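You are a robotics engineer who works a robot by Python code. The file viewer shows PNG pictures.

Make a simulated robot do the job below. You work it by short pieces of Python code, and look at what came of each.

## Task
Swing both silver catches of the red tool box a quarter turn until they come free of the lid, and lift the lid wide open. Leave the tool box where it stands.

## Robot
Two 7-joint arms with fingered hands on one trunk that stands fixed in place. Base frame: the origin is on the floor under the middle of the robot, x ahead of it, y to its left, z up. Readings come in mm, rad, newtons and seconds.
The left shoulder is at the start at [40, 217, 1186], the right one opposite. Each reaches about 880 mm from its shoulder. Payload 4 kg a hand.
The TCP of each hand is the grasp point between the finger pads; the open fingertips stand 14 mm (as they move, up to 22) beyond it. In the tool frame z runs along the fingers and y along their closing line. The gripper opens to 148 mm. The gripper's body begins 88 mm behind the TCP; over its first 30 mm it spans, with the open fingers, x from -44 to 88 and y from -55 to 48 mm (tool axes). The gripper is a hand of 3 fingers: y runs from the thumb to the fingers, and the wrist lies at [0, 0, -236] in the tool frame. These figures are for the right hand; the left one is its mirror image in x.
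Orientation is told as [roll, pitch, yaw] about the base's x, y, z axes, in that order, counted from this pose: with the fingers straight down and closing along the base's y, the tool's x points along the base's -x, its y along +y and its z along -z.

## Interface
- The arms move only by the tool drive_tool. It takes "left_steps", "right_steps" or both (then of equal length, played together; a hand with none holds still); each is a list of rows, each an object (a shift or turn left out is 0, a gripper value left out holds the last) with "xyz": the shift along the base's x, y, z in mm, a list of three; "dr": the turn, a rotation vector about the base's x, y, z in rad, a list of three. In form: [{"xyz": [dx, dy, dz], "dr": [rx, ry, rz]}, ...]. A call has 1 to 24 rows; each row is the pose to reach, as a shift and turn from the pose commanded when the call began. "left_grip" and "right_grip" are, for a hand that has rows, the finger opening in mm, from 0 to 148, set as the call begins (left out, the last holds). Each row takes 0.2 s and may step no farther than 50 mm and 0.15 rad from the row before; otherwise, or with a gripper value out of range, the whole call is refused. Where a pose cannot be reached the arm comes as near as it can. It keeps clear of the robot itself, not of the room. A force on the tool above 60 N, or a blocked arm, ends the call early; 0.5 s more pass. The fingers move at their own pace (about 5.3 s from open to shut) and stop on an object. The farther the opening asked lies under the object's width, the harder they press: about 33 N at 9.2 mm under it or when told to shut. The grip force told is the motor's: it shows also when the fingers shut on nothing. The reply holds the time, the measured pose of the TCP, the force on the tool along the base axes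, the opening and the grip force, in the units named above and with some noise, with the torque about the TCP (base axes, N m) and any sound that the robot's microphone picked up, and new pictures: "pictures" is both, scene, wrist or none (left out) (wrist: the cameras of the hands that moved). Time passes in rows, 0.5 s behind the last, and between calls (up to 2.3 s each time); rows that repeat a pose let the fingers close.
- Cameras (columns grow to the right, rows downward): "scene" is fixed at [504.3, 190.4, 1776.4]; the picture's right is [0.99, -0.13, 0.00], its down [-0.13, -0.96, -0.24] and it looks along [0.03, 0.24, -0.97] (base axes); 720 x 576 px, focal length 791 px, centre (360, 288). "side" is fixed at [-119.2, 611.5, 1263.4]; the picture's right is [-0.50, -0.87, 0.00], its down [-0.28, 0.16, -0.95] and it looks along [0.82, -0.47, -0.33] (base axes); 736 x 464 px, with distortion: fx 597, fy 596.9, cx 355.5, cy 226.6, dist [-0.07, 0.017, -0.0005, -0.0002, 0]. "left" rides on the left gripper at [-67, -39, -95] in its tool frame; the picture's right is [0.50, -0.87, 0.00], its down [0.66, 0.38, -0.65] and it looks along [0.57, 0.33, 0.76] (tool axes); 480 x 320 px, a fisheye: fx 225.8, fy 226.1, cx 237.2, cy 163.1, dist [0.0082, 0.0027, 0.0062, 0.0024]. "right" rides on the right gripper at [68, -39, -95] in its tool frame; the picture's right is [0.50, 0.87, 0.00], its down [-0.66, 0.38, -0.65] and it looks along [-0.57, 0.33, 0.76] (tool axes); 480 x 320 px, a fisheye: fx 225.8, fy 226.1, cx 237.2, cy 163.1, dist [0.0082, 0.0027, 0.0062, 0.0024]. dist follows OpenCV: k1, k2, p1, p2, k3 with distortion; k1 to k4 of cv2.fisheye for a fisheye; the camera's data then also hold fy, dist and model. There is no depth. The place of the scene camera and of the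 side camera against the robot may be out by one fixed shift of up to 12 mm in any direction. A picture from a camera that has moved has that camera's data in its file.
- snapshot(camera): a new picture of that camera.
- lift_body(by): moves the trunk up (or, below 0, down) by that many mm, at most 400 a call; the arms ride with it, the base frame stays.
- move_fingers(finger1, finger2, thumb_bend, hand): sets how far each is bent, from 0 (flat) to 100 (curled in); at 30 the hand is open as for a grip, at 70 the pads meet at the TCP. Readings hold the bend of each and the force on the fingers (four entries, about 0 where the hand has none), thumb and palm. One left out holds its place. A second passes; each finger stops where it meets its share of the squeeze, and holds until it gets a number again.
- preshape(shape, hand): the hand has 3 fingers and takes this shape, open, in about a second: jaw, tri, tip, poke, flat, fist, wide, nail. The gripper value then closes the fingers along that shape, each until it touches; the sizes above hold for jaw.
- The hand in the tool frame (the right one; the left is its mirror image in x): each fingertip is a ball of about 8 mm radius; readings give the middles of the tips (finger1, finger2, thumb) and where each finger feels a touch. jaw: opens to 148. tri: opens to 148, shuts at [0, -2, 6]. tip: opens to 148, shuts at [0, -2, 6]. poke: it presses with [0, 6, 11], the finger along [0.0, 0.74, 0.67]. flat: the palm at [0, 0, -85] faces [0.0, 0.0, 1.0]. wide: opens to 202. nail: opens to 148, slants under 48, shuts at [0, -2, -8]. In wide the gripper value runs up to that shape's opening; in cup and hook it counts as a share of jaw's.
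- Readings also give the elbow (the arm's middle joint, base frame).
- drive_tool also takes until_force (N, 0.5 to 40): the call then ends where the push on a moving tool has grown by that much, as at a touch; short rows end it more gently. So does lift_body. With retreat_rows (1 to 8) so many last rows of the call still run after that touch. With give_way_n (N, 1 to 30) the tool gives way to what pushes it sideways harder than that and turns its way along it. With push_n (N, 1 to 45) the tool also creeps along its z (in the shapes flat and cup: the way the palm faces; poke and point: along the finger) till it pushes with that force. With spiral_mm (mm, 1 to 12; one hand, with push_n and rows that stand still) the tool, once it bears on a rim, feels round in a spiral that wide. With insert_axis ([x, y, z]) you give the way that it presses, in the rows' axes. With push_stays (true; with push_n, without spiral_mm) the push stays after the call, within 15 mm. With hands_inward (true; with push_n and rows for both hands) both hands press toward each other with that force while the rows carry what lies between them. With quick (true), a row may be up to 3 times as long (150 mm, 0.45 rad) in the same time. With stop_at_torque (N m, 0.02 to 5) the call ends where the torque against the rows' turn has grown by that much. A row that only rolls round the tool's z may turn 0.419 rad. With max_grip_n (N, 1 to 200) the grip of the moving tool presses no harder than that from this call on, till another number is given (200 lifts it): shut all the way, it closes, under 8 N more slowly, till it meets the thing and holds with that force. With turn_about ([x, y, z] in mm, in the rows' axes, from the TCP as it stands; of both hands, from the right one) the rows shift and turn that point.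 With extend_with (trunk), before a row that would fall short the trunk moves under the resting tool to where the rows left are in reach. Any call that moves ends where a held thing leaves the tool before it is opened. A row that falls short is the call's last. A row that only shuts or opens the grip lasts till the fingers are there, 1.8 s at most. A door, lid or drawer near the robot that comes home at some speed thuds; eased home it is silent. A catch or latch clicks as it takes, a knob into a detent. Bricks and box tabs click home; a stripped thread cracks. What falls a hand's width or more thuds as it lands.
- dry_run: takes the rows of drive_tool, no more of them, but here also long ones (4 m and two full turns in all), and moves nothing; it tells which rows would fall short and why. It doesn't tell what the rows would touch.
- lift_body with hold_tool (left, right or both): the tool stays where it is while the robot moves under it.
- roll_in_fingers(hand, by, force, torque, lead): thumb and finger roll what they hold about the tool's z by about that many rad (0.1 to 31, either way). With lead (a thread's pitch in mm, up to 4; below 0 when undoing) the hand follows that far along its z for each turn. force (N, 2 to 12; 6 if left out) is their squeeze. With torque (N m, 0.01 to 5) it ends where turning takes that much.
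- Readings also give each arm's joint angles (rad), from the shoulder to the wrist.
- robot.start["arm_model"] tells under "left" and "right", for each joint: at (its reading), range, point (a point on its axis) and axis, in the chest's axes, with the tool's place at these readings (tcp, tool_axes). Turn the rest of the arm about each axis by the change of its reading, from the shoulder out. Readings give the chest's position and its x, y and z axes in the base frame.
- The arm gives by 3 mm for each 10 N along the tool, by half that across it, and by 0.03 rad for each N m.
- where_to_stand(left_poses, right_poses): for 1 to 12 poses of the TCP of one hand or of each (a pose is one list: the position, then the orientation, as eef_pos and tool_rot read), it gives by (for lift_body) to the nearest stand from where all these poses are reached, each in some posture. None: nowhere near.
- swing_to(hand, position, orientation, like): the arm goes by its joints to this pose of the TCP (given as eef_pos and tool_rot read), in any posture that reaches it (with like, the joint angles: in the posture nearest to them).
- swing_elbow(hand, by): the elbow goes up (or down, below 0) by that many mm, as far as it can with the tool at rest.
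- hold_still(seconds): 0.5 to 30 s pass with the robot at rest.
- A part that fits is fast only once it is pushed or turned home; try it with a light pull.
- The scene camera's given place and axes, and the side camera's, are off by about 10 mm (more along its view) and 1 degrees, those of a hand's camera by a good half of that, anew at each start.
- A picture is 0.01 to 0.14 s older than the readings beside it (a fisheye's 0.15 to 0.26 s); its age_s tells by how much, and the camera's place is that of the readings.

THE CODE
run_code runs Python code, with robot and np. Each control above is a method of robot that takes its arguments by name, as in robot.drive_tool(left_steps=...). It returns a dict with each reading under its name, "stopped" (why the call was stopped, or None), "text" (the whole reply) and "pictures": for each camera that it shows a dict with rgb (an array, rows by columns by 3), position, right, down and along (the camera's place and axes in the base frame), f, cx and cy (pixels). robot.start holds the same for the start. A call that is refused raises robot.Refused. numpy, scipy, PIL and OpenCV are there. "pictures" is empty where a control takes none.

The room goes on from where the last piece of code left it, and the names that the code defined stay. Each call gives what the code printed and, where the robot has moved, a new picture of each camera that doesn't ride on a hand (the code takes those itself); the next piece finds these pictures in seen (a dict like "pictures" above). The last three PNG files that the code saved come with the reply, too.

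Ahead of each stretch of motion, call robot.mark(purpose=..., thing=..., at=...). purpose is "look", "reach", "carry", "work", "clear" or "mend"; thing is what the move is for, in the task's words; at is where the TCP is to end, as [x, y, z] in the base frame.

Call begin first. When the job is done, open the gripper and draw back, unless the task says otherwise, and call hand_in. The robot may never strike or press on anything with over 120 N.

Request:
begin()

```text
The code runs in /workdir/runs/start0.
clock: 0.0
left_eef_pos: [377.8, 479.4, 1109.7]
left_tool_rot: [-0.002, 0.001, 0.0]
left_ft_force: [0.4, -0.4, 0.2]
left_torque: [0.02, -0.03, -0.01]
left_gripper_width: 147.8
left_finger_force: 0.1
left_shape: jaw
left_bend: [30.0, 30.0, 30.0]
left_finger forces: [0.0, 0.0, 0.1, 0.0, 0.0, 0.0]
left_fingertips: [[-70.7, 41.2, 5.9], [70.7, 41.3, 6.2], [0.3, -81.8, 5.7]]
left_joint angles: [-0.138, 2.201, 0.045, 1.798, -1.45, 1.595, -1.829]
left_elbow: [100.3, 507.4, 1396.0]
right_eef_pos: [448.0, 61.7, 1149.4]
right_tool_rot: [0.0, 0.003, 0.0]
right_ft_force: [-0.7, -0.9, -0.1]
right_torque: [0.02, 0.0, 0.0]
right_gripper_width: 147.9
right_finger_force: 0.0
right_shape: jaw
right_bend: [30.0, 30.0, 30.0]
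right_finger forces: [0.0, 0.1, 0.1, 0.0, 0.1, 0.1]
right_fingertips: [[70.6, 40.8, 6.3], [-70.7, 40.9, 5.7], [-0.5, -82.0, 6.6]]
right_joint angles: [1.953, 0.051, -1.447, 1.426, -1.979, 2.189, 2.234]
right_elbow: [378.0, -202.9, 1325.4]
trunk travel left (down, up): [-357.0, 149.0]
chest position: [5.2, 3.9, 1185.9]
chest axes: [[1.0, -0.0002, -0.0038], [0.0002, 1.0, -0.0022], [0.0038, 0.0022, 1.0]]
at 0 s; pictures: scene, side
```

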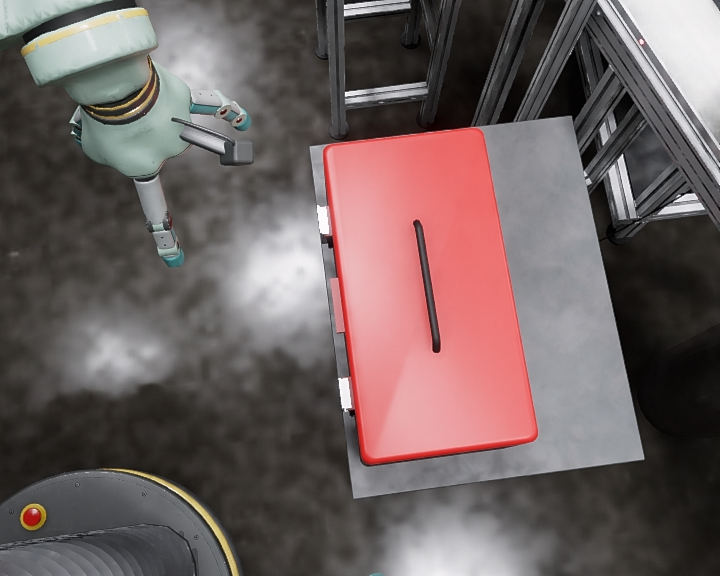

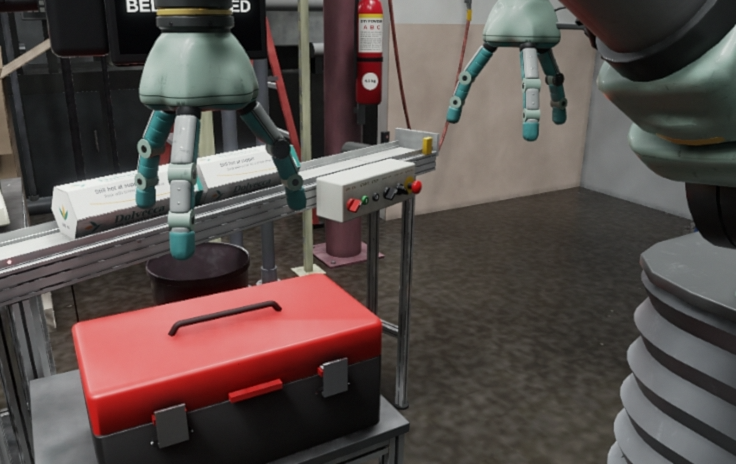

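```python
from PIL import Image
import cv2, json
print(robot.start.keys())
P = robot.start['pictures']
for k,v in P.items():
    print(k, {a:(b if a!='rgb' else b.shape) for a,b in v.items()})
print(robot.start['arm_model'])
def crop(img, box, s, name):
    im = Image.fromarray(img).crop(box)
    im = im.resize((int(im.width*s), int(im.height*s)), Image.BICUBIC)
    im.save(name)
crop(P['side']['rgb'], (120,330,420,464), 4, 'a.png')
crop(P['scene']['rgb'], (290,180,400,440), 4, 'b.png')
r = robot.snapshot(camera='left')
print(r.keys())
Image.fromarray(r['pictures']['left']['rgb']).resize((960,640),Image.BICUBIC).save('c.png')
L0 = r['pictures']['left']
print({a:(b if a!='rgb' else b.shape) for a,b in L0.items()})
```

```text
dict_keys(['stopped', 'text', 'clock', 'left_eef_pos', 'left_tool_rot', 'left_ft_force', 'left_torque', 'left_gripper_width', 'left_finger_force', 'left_shape', 'left_bend', 'left_finger forces', 'left_fingertips', 'left_joint angles', 'left_elbow', 'right_eef_pos', 'right_tool_rot', 'right_ft_force', 'right_torque', 'right_gripper_width', 'right_finger_force', 'right_shape', 'right_bend', 'right_finger forces', 'right_fingertips', 'right_joint angles', 'right_elbow', 'trunk travel left (down, up)', 'chest position', 'chest axes', 'pictures', 'arm_model'])
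scene {'position': array([ 504.3,  190.4, 1776.4]), 'right': array([ 0.9914, -0.131 ,  0.    ]), 'down': array([-0.1273, -0.963 , -0.2374]), 'along': array([ 0.0311,  0.2354, -0.9714]), 'f': 791.3, 'cx': 360.0, 'cy': 288.0, 'age_s': 0.026, 'rgb': (576, 720, 3)}
right {'position': array([ 382.3,   22.8, 1245. ]), 'right': array([-0.5001,  0.8659, -0.0013]), 'down': array([0.6562, 0.38  , 0.6518]), 'along': array([ 0.5649,  0.3252, -0.7584]), 'f': 225.8, 'cx': 237.2, 'cy': 163.1, 'fy': 226.1, 'dist': array([0.0082, 0.0027, 0.0062, 0.0024]), 'model': 'fisheye', 'age_s': 0.242, 'rgb': (320, 480, 3)}
left {'position': array([ 445.6,  439.8, 1206.1]), 'right': array([-0.5   , -0.8661,  0.0021]), 'down': array([-0.6545,  0.3795,  0.6539]), 'along': array([-0.567 ,  0.3255, -0.7566]), 'f': 225.8, 'cx': 237.2, 'cy': 163.1, 'fy': 226.1, 'dist': array([0.0082, 0.0027, 0.0062, 0.0024]), 'model': 'fisheye', 'age_s': 0.193, 'rgb': (320, 480, 3)}
side {'position': array([-119.2,  611.5, 1263.4]), 'right': array([-0.4971, -0.8677,  0.    ]), 'down': array([-0.2825,  0.1618, -0.9455]), 'along': array([ 0.8204, -0.47  , -0.3256]), 'f': 597.0, 'cx': 355.5, 'cy': 226.6, 'fy': 596.9, 'dist': array([-0.07  ,  0.017 , -0.0005, -0.0002,  0.    ]), 'model': 'radial', 'age_s': 0.034, 'rgb': (464, 736, 3)}
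{'left': {'at': [-0.13858, 2.20103, 0.0459, 1.79769, -1.45037, 1.59436, -1.82823], 'range': [[-1.15192, 2.96706], [-0.40143, 2.56563], [-2.56563, 2.56563], [0.03491, 2.51327], [-2.86234, 2.86234], [-2.86234, 2.86234], [-3.00197, 3.00197]], 'point': [[35.5, 143.9, 1.3], [35.5, 214.0, 1.4], [44.1, 302.4, 65.6], [94.3, 507.8, 212.4], [187.9, 512.8, 208.8], [367.6, 473.6, 165.9], [368.0, 473.8, 110.9]], 'axis': [[0.0, -1.0, -0.0022], [0.9909, 0.0003, -0.1343], [-0.0792, -0.8066, -0.5857], [-0.0629, 0.5904, -0.8046], [-0.9516, 0.2076, 0.2267], [-0.2238, 0.8357, 0.5015], [-0.0067, -0.0034, 1.0]], 'slides': [False, False, False, False, False, False, False], 'tcp': [369.2, 474.4, -69.7], 'tool_axes': [[-1.0, 0.0001, -0.0067], [0.0001, 1.0, 0.0034], [0.0067, 0.0034, -1.0]]}, 'right': {'at': [1.95302, 0.05131, -1.44705, 1.42628, -1.97851, 2.18794, 2.23472], 'range': [[-1.15192, 2.96706], [-0.40143, 2.56563], [-2.56563, 2.56563], [0.03491, 2.51327], [-2.86234, 2.86234], [-2.86234, 2.86234], [-3.00197, 3.00197]], 'point': [[35.5, -149.0, 0.6], [35.5, -219.1, 0.5], [136.8, -224.8, 41.7], [373.4, -208.4, 141.9], [412.8, -127.7, 169.2], [438.1, 56.1, 204.8], [438.4, 56.3, 149.8]], 'axis': [[0.0, -1.0, -0.0022], [0.3766, 0.002, -0.9264], [0.9252, -0.0521, 0.376], [-0.3796, -0.1252, 0.9166], [0.1339, 0.9729, 0.1884], [-0.5304, 0.6841, -0.5007], [0.006, 0.0039, -1.0]], 'slides': [False, False, False, False, False, False, False], 'tcp': [439.5, 57.0, -30.9], 'tool_axes': [[-1.0, 0.0003, -0.006], [0.0003, 1.0, 0.0039], [0.006, 0.0039, -1.0]]}}
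dict_keys(['stopped', 'text', 'taken', 'pictures'])
{'position': array([ 445.6,  439.8, 1206.1]), 'right': array([-0.5   , -0.8661,  0.0021]), 'down': array([-0.6545,  0.3795,  0.6539]), 'along': array([-0.567 ,  0.3255, -0.7566]), 'f': 225.8, 'cx': 237.2, 'cy': 163.1, 'fy': 226.1, 'dist': array([0.0082, 0.0027, 0.0062, 0.0024]), 'model': 'fisheye', 'age_s': 0.193, 'rgb': (320, 480, 3)}
at 0 s; pictures: a.png, b.png, c.png
```

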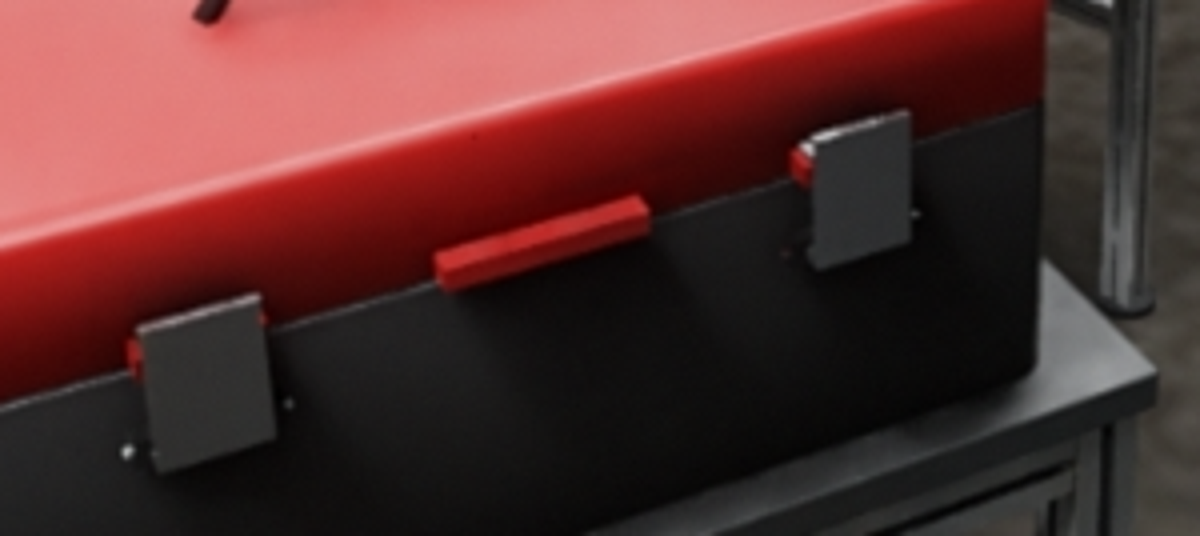

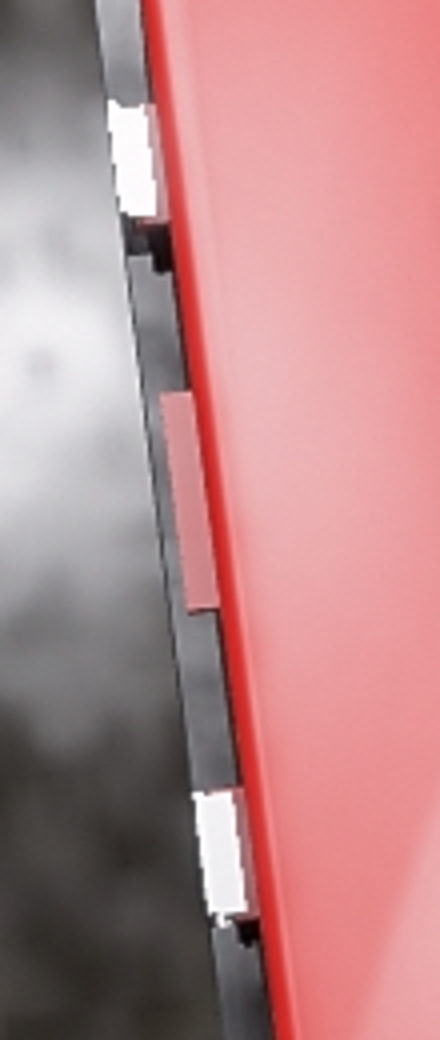

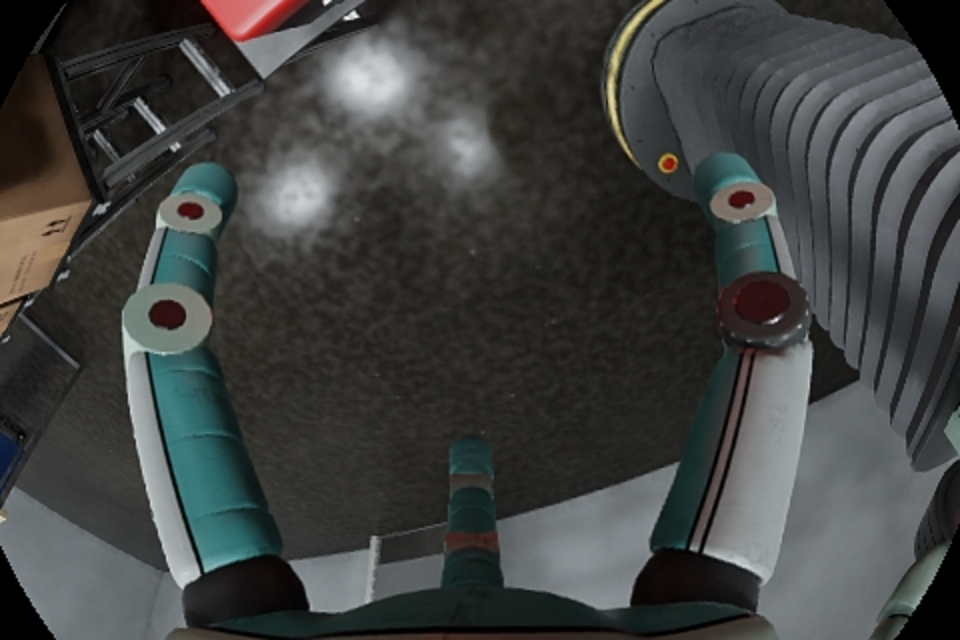

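```python
r = robot.snapshot(camera='right')
R0 = r['pictures']['right']
Image.fromarray(R0['rgb']).resize((1440,960),Image.BICUBIC).save('a.png')
def avg(cam,n=8):
    ims=[robot.snapshot(camera=cam)['pictures'][cam] for i in range(n)]
    d=dict(ims[-1]); d['rgb']=np.mean([i['rgb'].astype(float) for i in ims],0).astype(np.uint8)
    return d
SD=avg('side'); SC=avg('scene')
def gam(img,g=0.6): return (255*(img/255.)**g).astype(np.uint8)
crop(gam(SD['rgb']), (140,390,210,460), 12, 'b.png')
crop(gam(SD['rgb']), (300,345,370,415), 12, 'c.png')
```

```text
at 0 s; pictures: a.png, b.png, c.png
```

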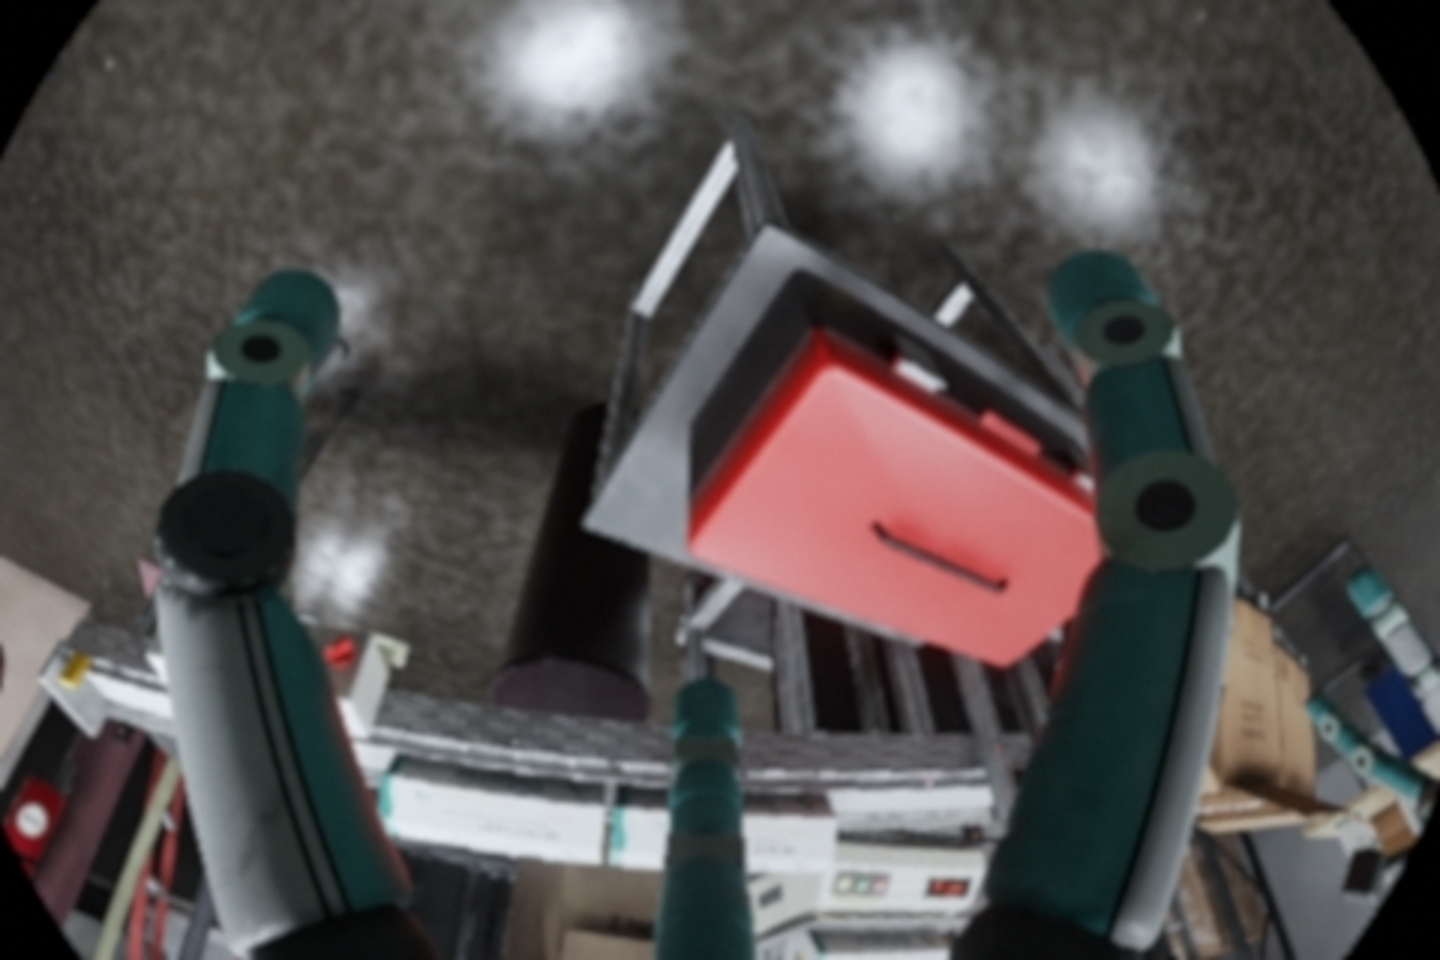

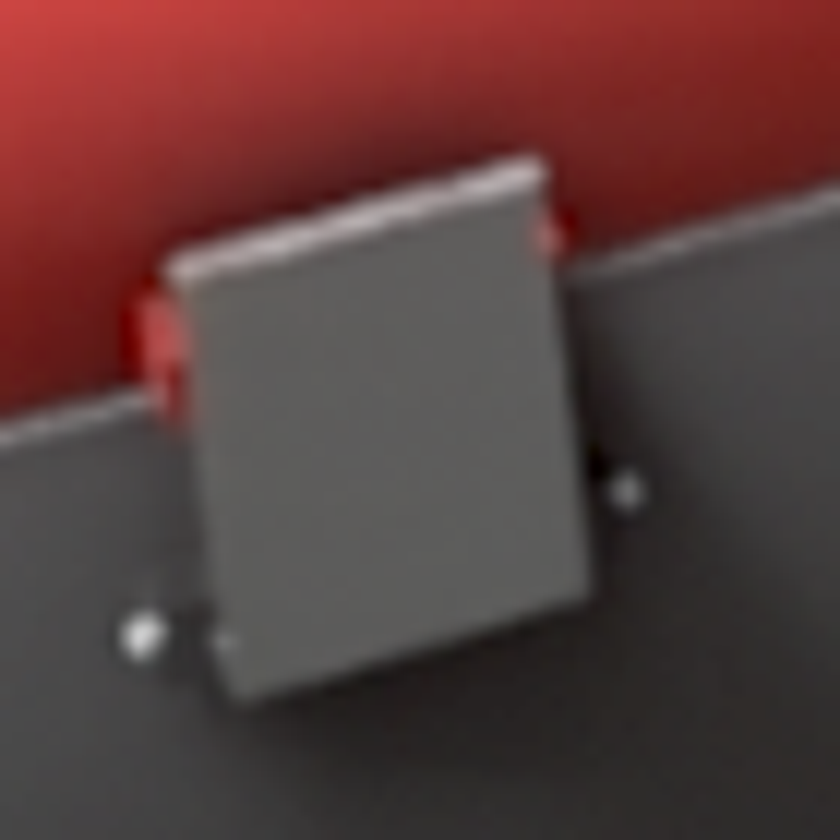

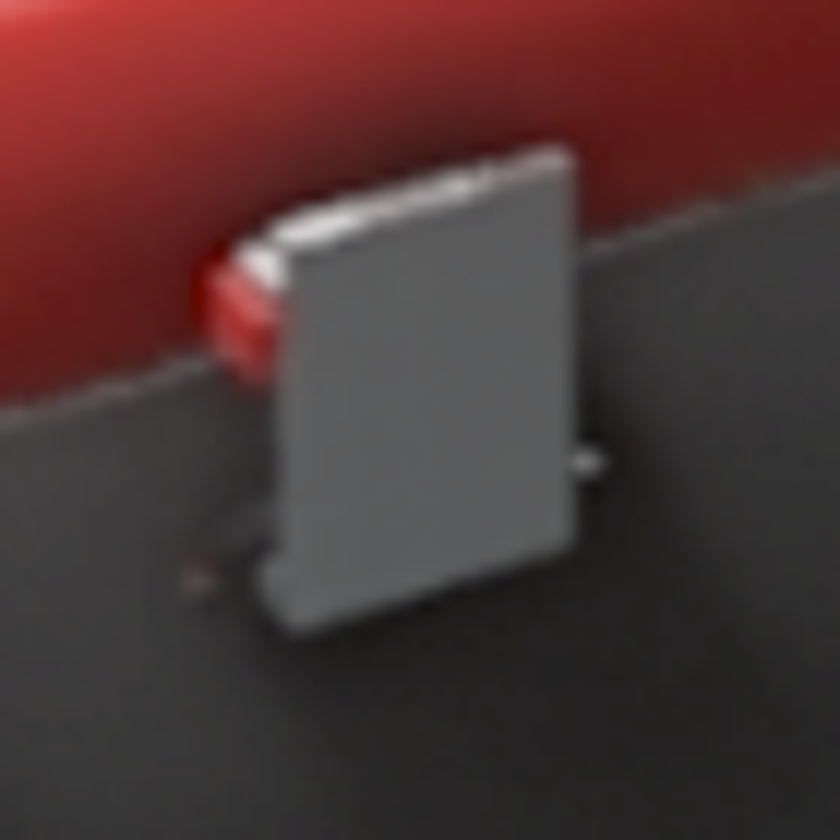

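```python
def ray(c, u, v):
    f=c['f']; fy=c.get('fy',f)
    K=np.array([[f,0,c['cx']],[0,fy,c['cy']],[0,0,1.]])
    m=c.get('model')
    pt=np.array([[[u,v]]],float)
    if m=='fisheye':
        x=(u-c['cx'])/f; y=(v-c['cy'])/fy
        td=np.hypot(x,y); k=c['dist']; t=td
        for i in range(20):
            t-= (t*(1+k[0]*t**2+k[1]*t**4+k[2]*t**6+k[3]*t**8)-td)/(1+3*k[0]*t**2+5*k[1]*t**4+7*k[2]*t**6+9*k[3]*t**8)
        d=np.array([np.sin(t)*x/td,np.sin(t)*y/td,np.cos(t)])
    elif m=='radial':
        x,y=cv2.undistortPoints(pt,K,np.array(c['dist']))[0,0]; d=np.array([x,y,1])
    else:
        d=np.array([(u-c['cx'])/f,(v-c['cy'])/fy,1])
    w=d[0]*np.array(c['right'])+d[1]*np.array(c['down'])+d[2]*np.array(c['along'])
    return np.array(c['position'],float), w/np.linalg.norm(w)
def proj(c,p):
    p=np.atleast_2d(p).astype(float)-c['position']
    x=p@c['right']; y=p@c['down']; z=p@c['along']
    f=c['f']; fy=c.get('fy',f); m=c.get('model')
    if m=='fisheye':
        r=np.hypot(x,y); t=np.arctan2(r,z); k=c['dist']
        td=t*(1+k[0]*t**2+k[1]*t**4+k[2]*t**6+k[3]*t**8)
        a=td*x/r; b=td*y/r
    elif m=='radial':
        k1,k2,p1,p2,k3=c['dist']; x=x/z;y=y/z;r2=x*x+y*y
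        s=1+k1*r2+k2*r2**2+k3*r2**3
        a=x*s+2*p1*x*y+p2*(r2+2*x*x); b=y*s+p1*(r2+2*y*y)+2*p2*x*y
    else: a=x/z;b=y/z
    return np.squeeze(np.stack([c['cx']+f*a,c['cy']+fy*b],-1))
def tri(*rays):
    A=np.zeros((3,3));b=np.zeros(3)
    for o,d in rays:
        M=np.eye(3)-np.outer(d,d);A+=M;b+=M@o
    p=np.linalg.solve(A,b)
    return p,[np.linalg.norm(np.cross(p-o,d)) for o,d in rays]
def onplane(r,ax,val):
    o,d=r; return o+d*(val-o[ax])/d[ax]
from PIL import ImageDraw
def gridcrop(img, box, s, name, step=10, pts=None):
    im = Image.fromarray(img).crop(box)
    im = im.resize((int(im.width*s), int(im.height*s)), Image.BICUBIC)
    d=ImageDraw.Draw(im)
    for u in range((box[0]//step+1)*step,box[2],step):
        d.line([( (u-box[0])*s,0),((u-box[0])*s,8)],fill=(255,255,0)); d.text(((u-box[0])*s+2,8),str(u),fill=(255,255,0))
    for v in range((box[1]//step+1)*step,box[3],step):
        d.line([(0,(v-box[1])*s),(8,(v-box[1])*s)],fill=(255,255,0)); d.text((10,(v-box[1])*s-4),str(v),fill=(255,255,0))
    if pts is not None:
        for u,v in np.atleast_2d(pts):
            x=(u-box[0])*s;y=(v-box[1])*s
            d.ellipse([x-3,y-3,x+3,y+3],outline=(0,255,0))
    im.save(name)
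gridcrop(gam(SD['rgb']), (20,260,420,464), 3.5, 'a.png',20)
gridcrop(gam(SC['rgb'],0.8), (300,190,360,260), 12, 'b.png')
gridcrop(gam(SC['rgb'],0.8), (320,360,380,430), 12, 'c.png')
```

```text
at 0 s; pictures: a.png, b.png, c.png
```

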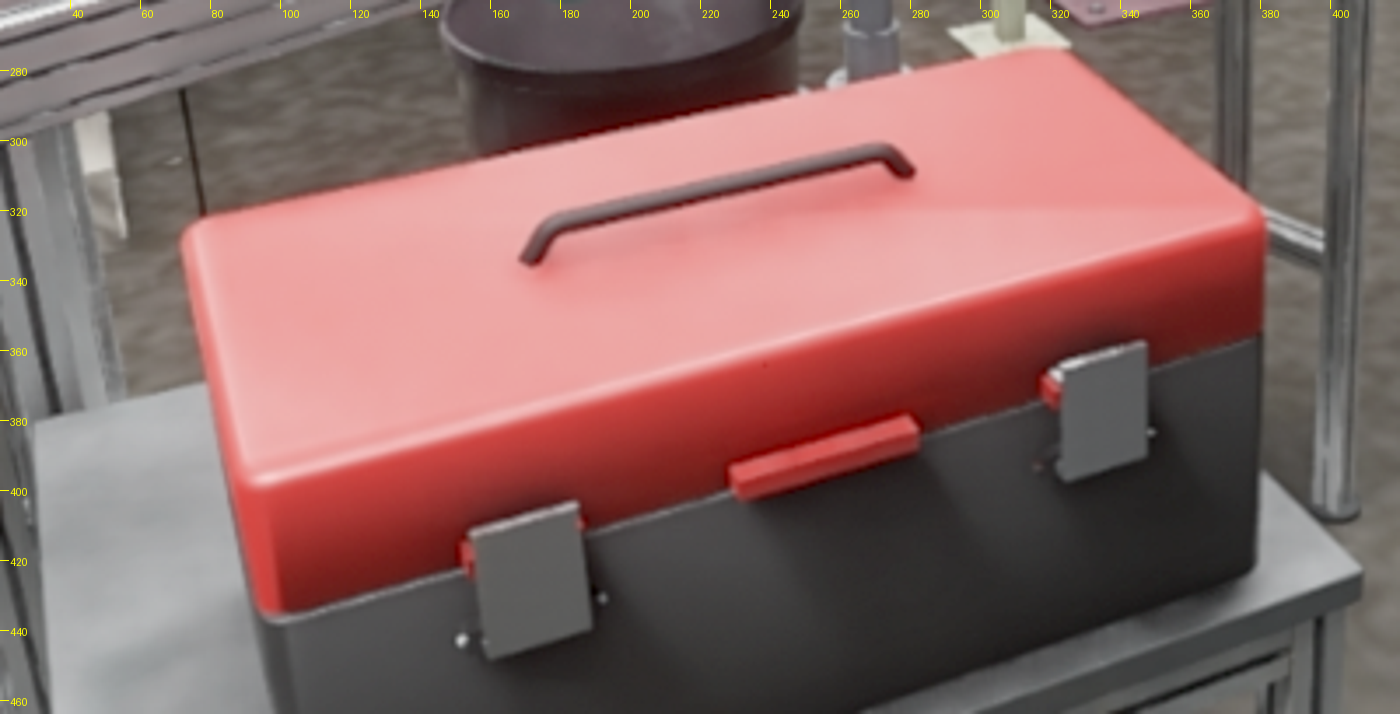

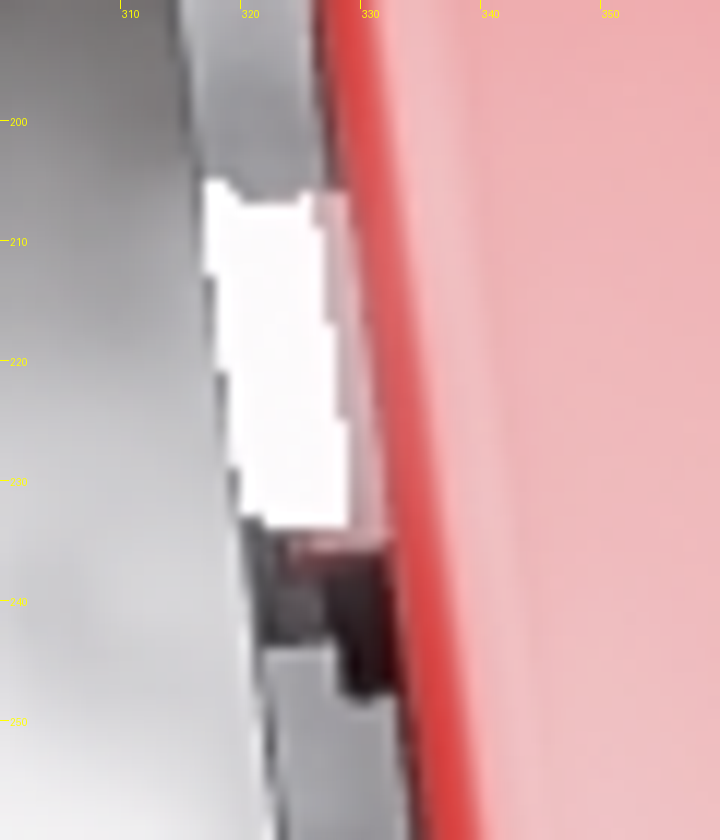

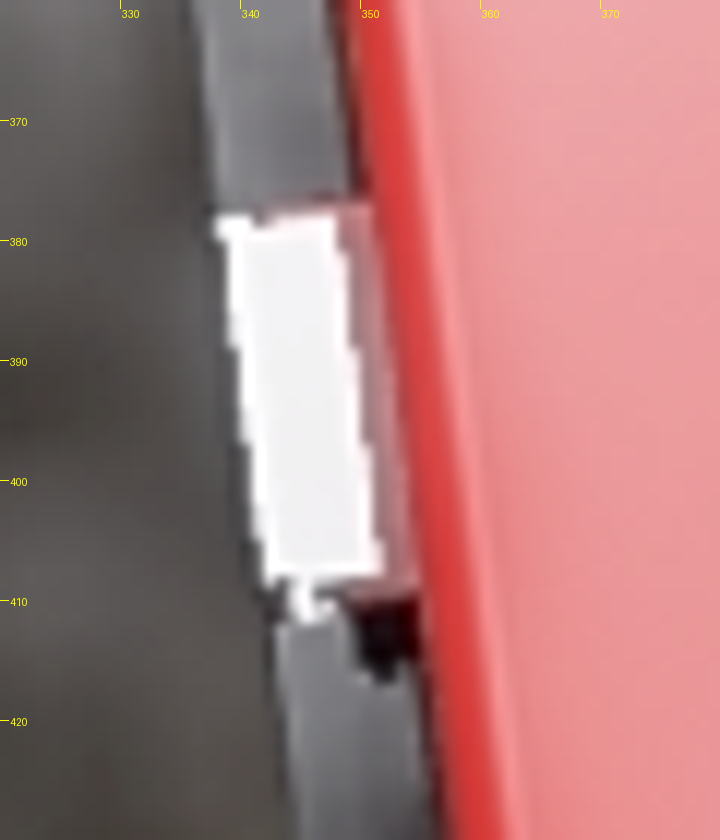

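```python
np.set_printoptions(precision=1,suppress=True)
pairs={
'cL top left':((317,205),(154.2,413.2)),
'cL top right':((320,233),(185.2,404.8)),
'cR top left':((338,378),(323.8,366.0)),
'cR top right':((342,408.8),(347.8,358.5)),
'lip left':((330,278.5),(231.5,396.5)),
'lip right':((337,332.5),(282,383)),
'handle left':((416.5,223),(171.3,334.5)),
'handle right':((436.5,350),(278.5,309)),
'table FR':((353.5,498.5),(409,423)),
'table BL':((570.5,116),(29.5,381)),
'lid FL':((326,147),(92,399)),
'lid FR':((363,461),(379,321)),
'lid BR':((536,438),(322,274)),
'lid BL':((481,129),(74,324)),
}
for k,(a,b) in pairs.items():
    print(k, tri(ray(SC,*a),ray(SD,*b)))
from scipy.spatial.transform import Rotation as Rot
R_0=np.diag([-1.,1,-1])
def Rm(rpy): return Rot.from_euler('xyz',rpy).as_matrix()@R_0
def rpy(R): return Rot.from_matrix(R@R_0.T).as_euler('xyz')
S=robot.start
def tips(S,h): return np.array(S[h+'_eef_pos'])+np.array(S[h+'_fingertips'])@Rm(S[h+'_tool_rot']).T
T=np.vstack([tips(S,'left'),tips(S,'right')]); print(T)
print(proj(SD,T)); print(proj(SC,T))
gridcrop(gam(SD['rgb']), (120,150,330,280), 6, 'a.png',10,proj(SD,T))
gridcrop(gam(SD['rgb']), (430,80,590,160), 7, 'b.png',10,proj(SD,T))
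gridcrop(gam(SC['rgb']), (50,80,280,290), 4.5, 'c.png',10,proj(SC,T))
```

```text
cL top left (array([494.5, 529.7, 837.9]), [np.float64(1.295641487391161), np.float64(1.2956414873912176)])
cL top right (array([493.9, 493.3, 837.2]), [np.float64(0.9603046325682917), np.float64(0.9603046325680877)])
cR top left (array([493.1, 310.9, 834.9]), [np.float64(1.8250411280252905), np.float64(1.8250411280250942)])
cR top right (array([493.3, 274.4, 835. ]), [np.float64(1.6081696638895526), np.float64(1.608169663889593)])
lip left (array([498.8, 436. , 826.7]), [np.float64(1.5742421040116334), np.float64(1.5742421040114887)])
lip right (array([498.9, 368.1, 824. ]), [np.float64(1.4019464706956692), np.float64(1.4019464706955649)])
handle left (array([610.4, 478.8, 870.9]), [np.float64(1.9548563159003662), np.float64(1.9548563159003984)])
handle right (array([610.6, 323.7, 870.1]), [np.float64(1.6439140679895545), np.float64(1.6439140679893702)])
table FR (array([492.3, 168.9, 690.4]), [np.float64(0.9748294411815224), np.float64(0.9748294411816493)])
table BL (array([881.4, 669.3, 700.3]), [np.float64(0.6360766631880198), np.float64(0.6360766631881117)])
lid FL (array([514.6, 592.3, 866.1]), [np.float64(2.2113853400056063), np.float64(2.2113853400054637)])
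lid FR (array([510.7, 212.3, 867.1]), [np.float64(0.33753583239986995), np.float64(0.3375358323998906)])
lid BR (array([706.2, 208. , 864.4]), [np.float64(4.2474097184692905), np.float64(4.247409718469377)])
lid BL (array([708.4, 590.5, 869.3]), [np.float64(1.2848626700379746), np.float64(1.2848626700380172)])
[[ 448.5  520.6 1103.6]
 [ 307.1  520.7 1103.5]
 [ 377.5  397.6 1104.2]
 [ 377.4  102.5 1143.3]
 [ 518.7  102.6 1143.5]
 [ 448.5  -20.3 1142.8]]
[[140.8 201.2]
 [177.8 248. ]
 [290.2 200.6]
 [523.9 132.3]
 [447.8 115.9]
 [551.6 117. ]]
[[253.1 124. ]
 [ 99.5 142.7]
 [186.7 261. ]
 [206.8 624.6]
 [394.3 598. ]
 [321.1 793.6]]
at 0 s; pictures: a.png, b.png, c.png
```

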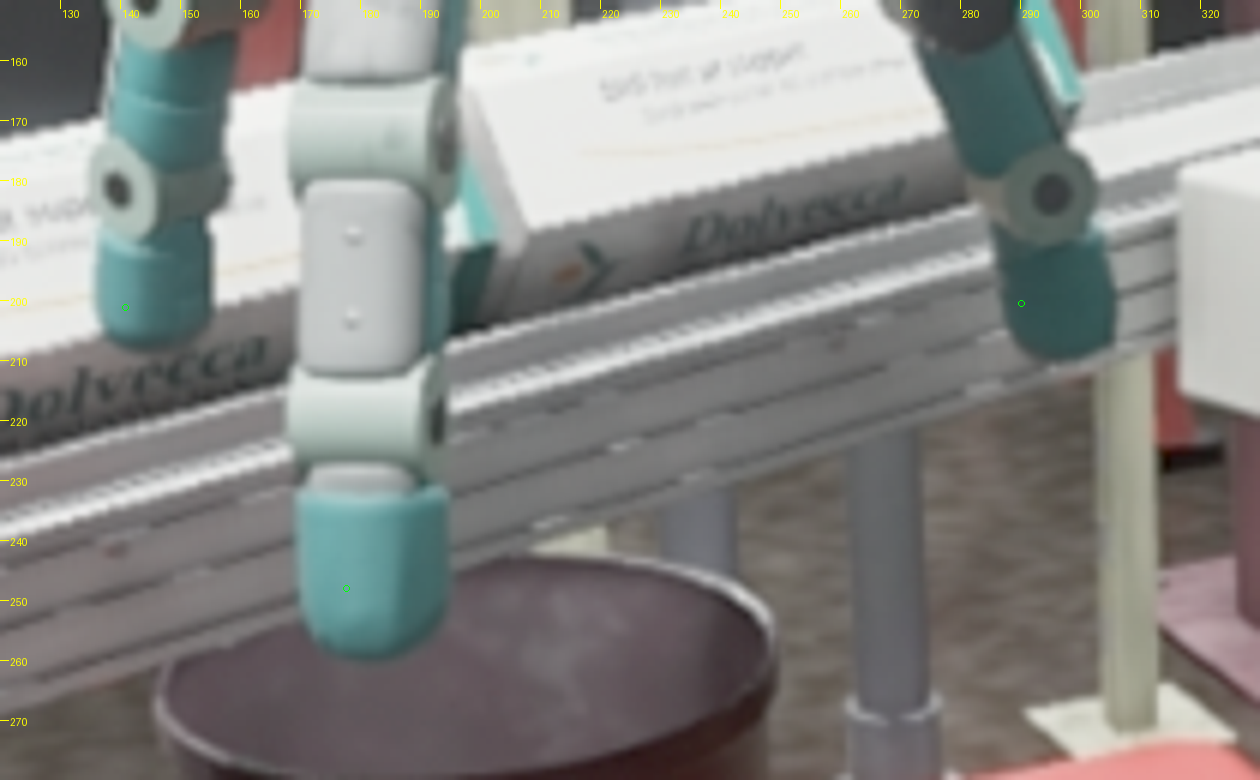

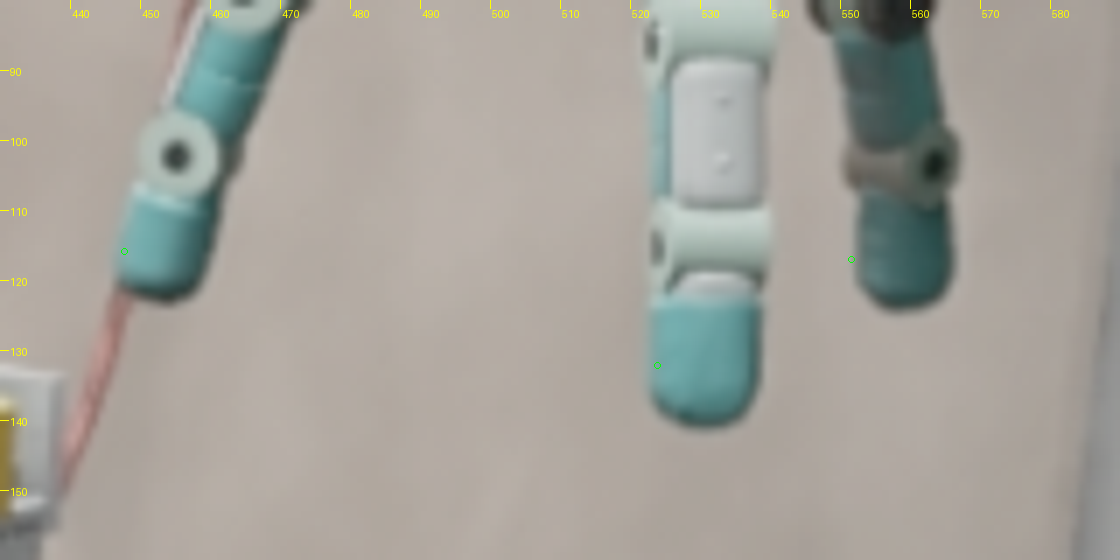

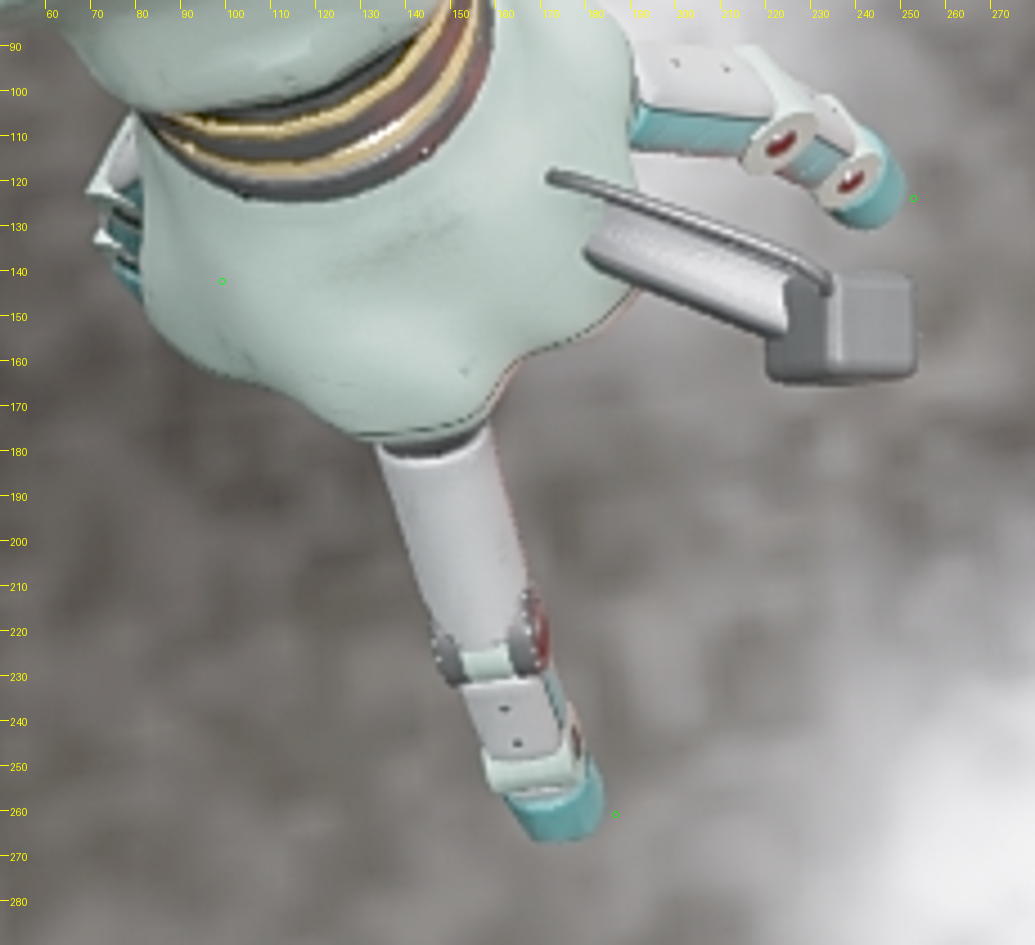

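```python
RC=avg('right'); LC=avg('left')
gridcrop(gam(RC['rgb']), (180,60,420,260), 5.5, 'a.png',10,proj(RC,T))
gridcrop(gam(LC['rgb']), (70,0,210,120), 8, 'b.png',10,proj(LC,T))
gridcrop(gam(SC['rgb']), (290,100,660,576), 2.5, 'c.png',20,proj(SC,T))
print(proj(RC,T),proj(LC,T))
```

```text
[[441.  235.1]
 [497.7 189.6]
 [457.9 195.2]
 [373.2  88.5]
 [238.5 228.7]
 [103.8  87.9]] [[ 102.8   91.3]
 [ 236.   228.5]
 [ 370.    91.2]
 [ 681.7   -6.7]
 [ 781.4 -299.4]
 [ 777.9 -134.1]]
at 0 s; pictures: a.png, b.png, c.png
```

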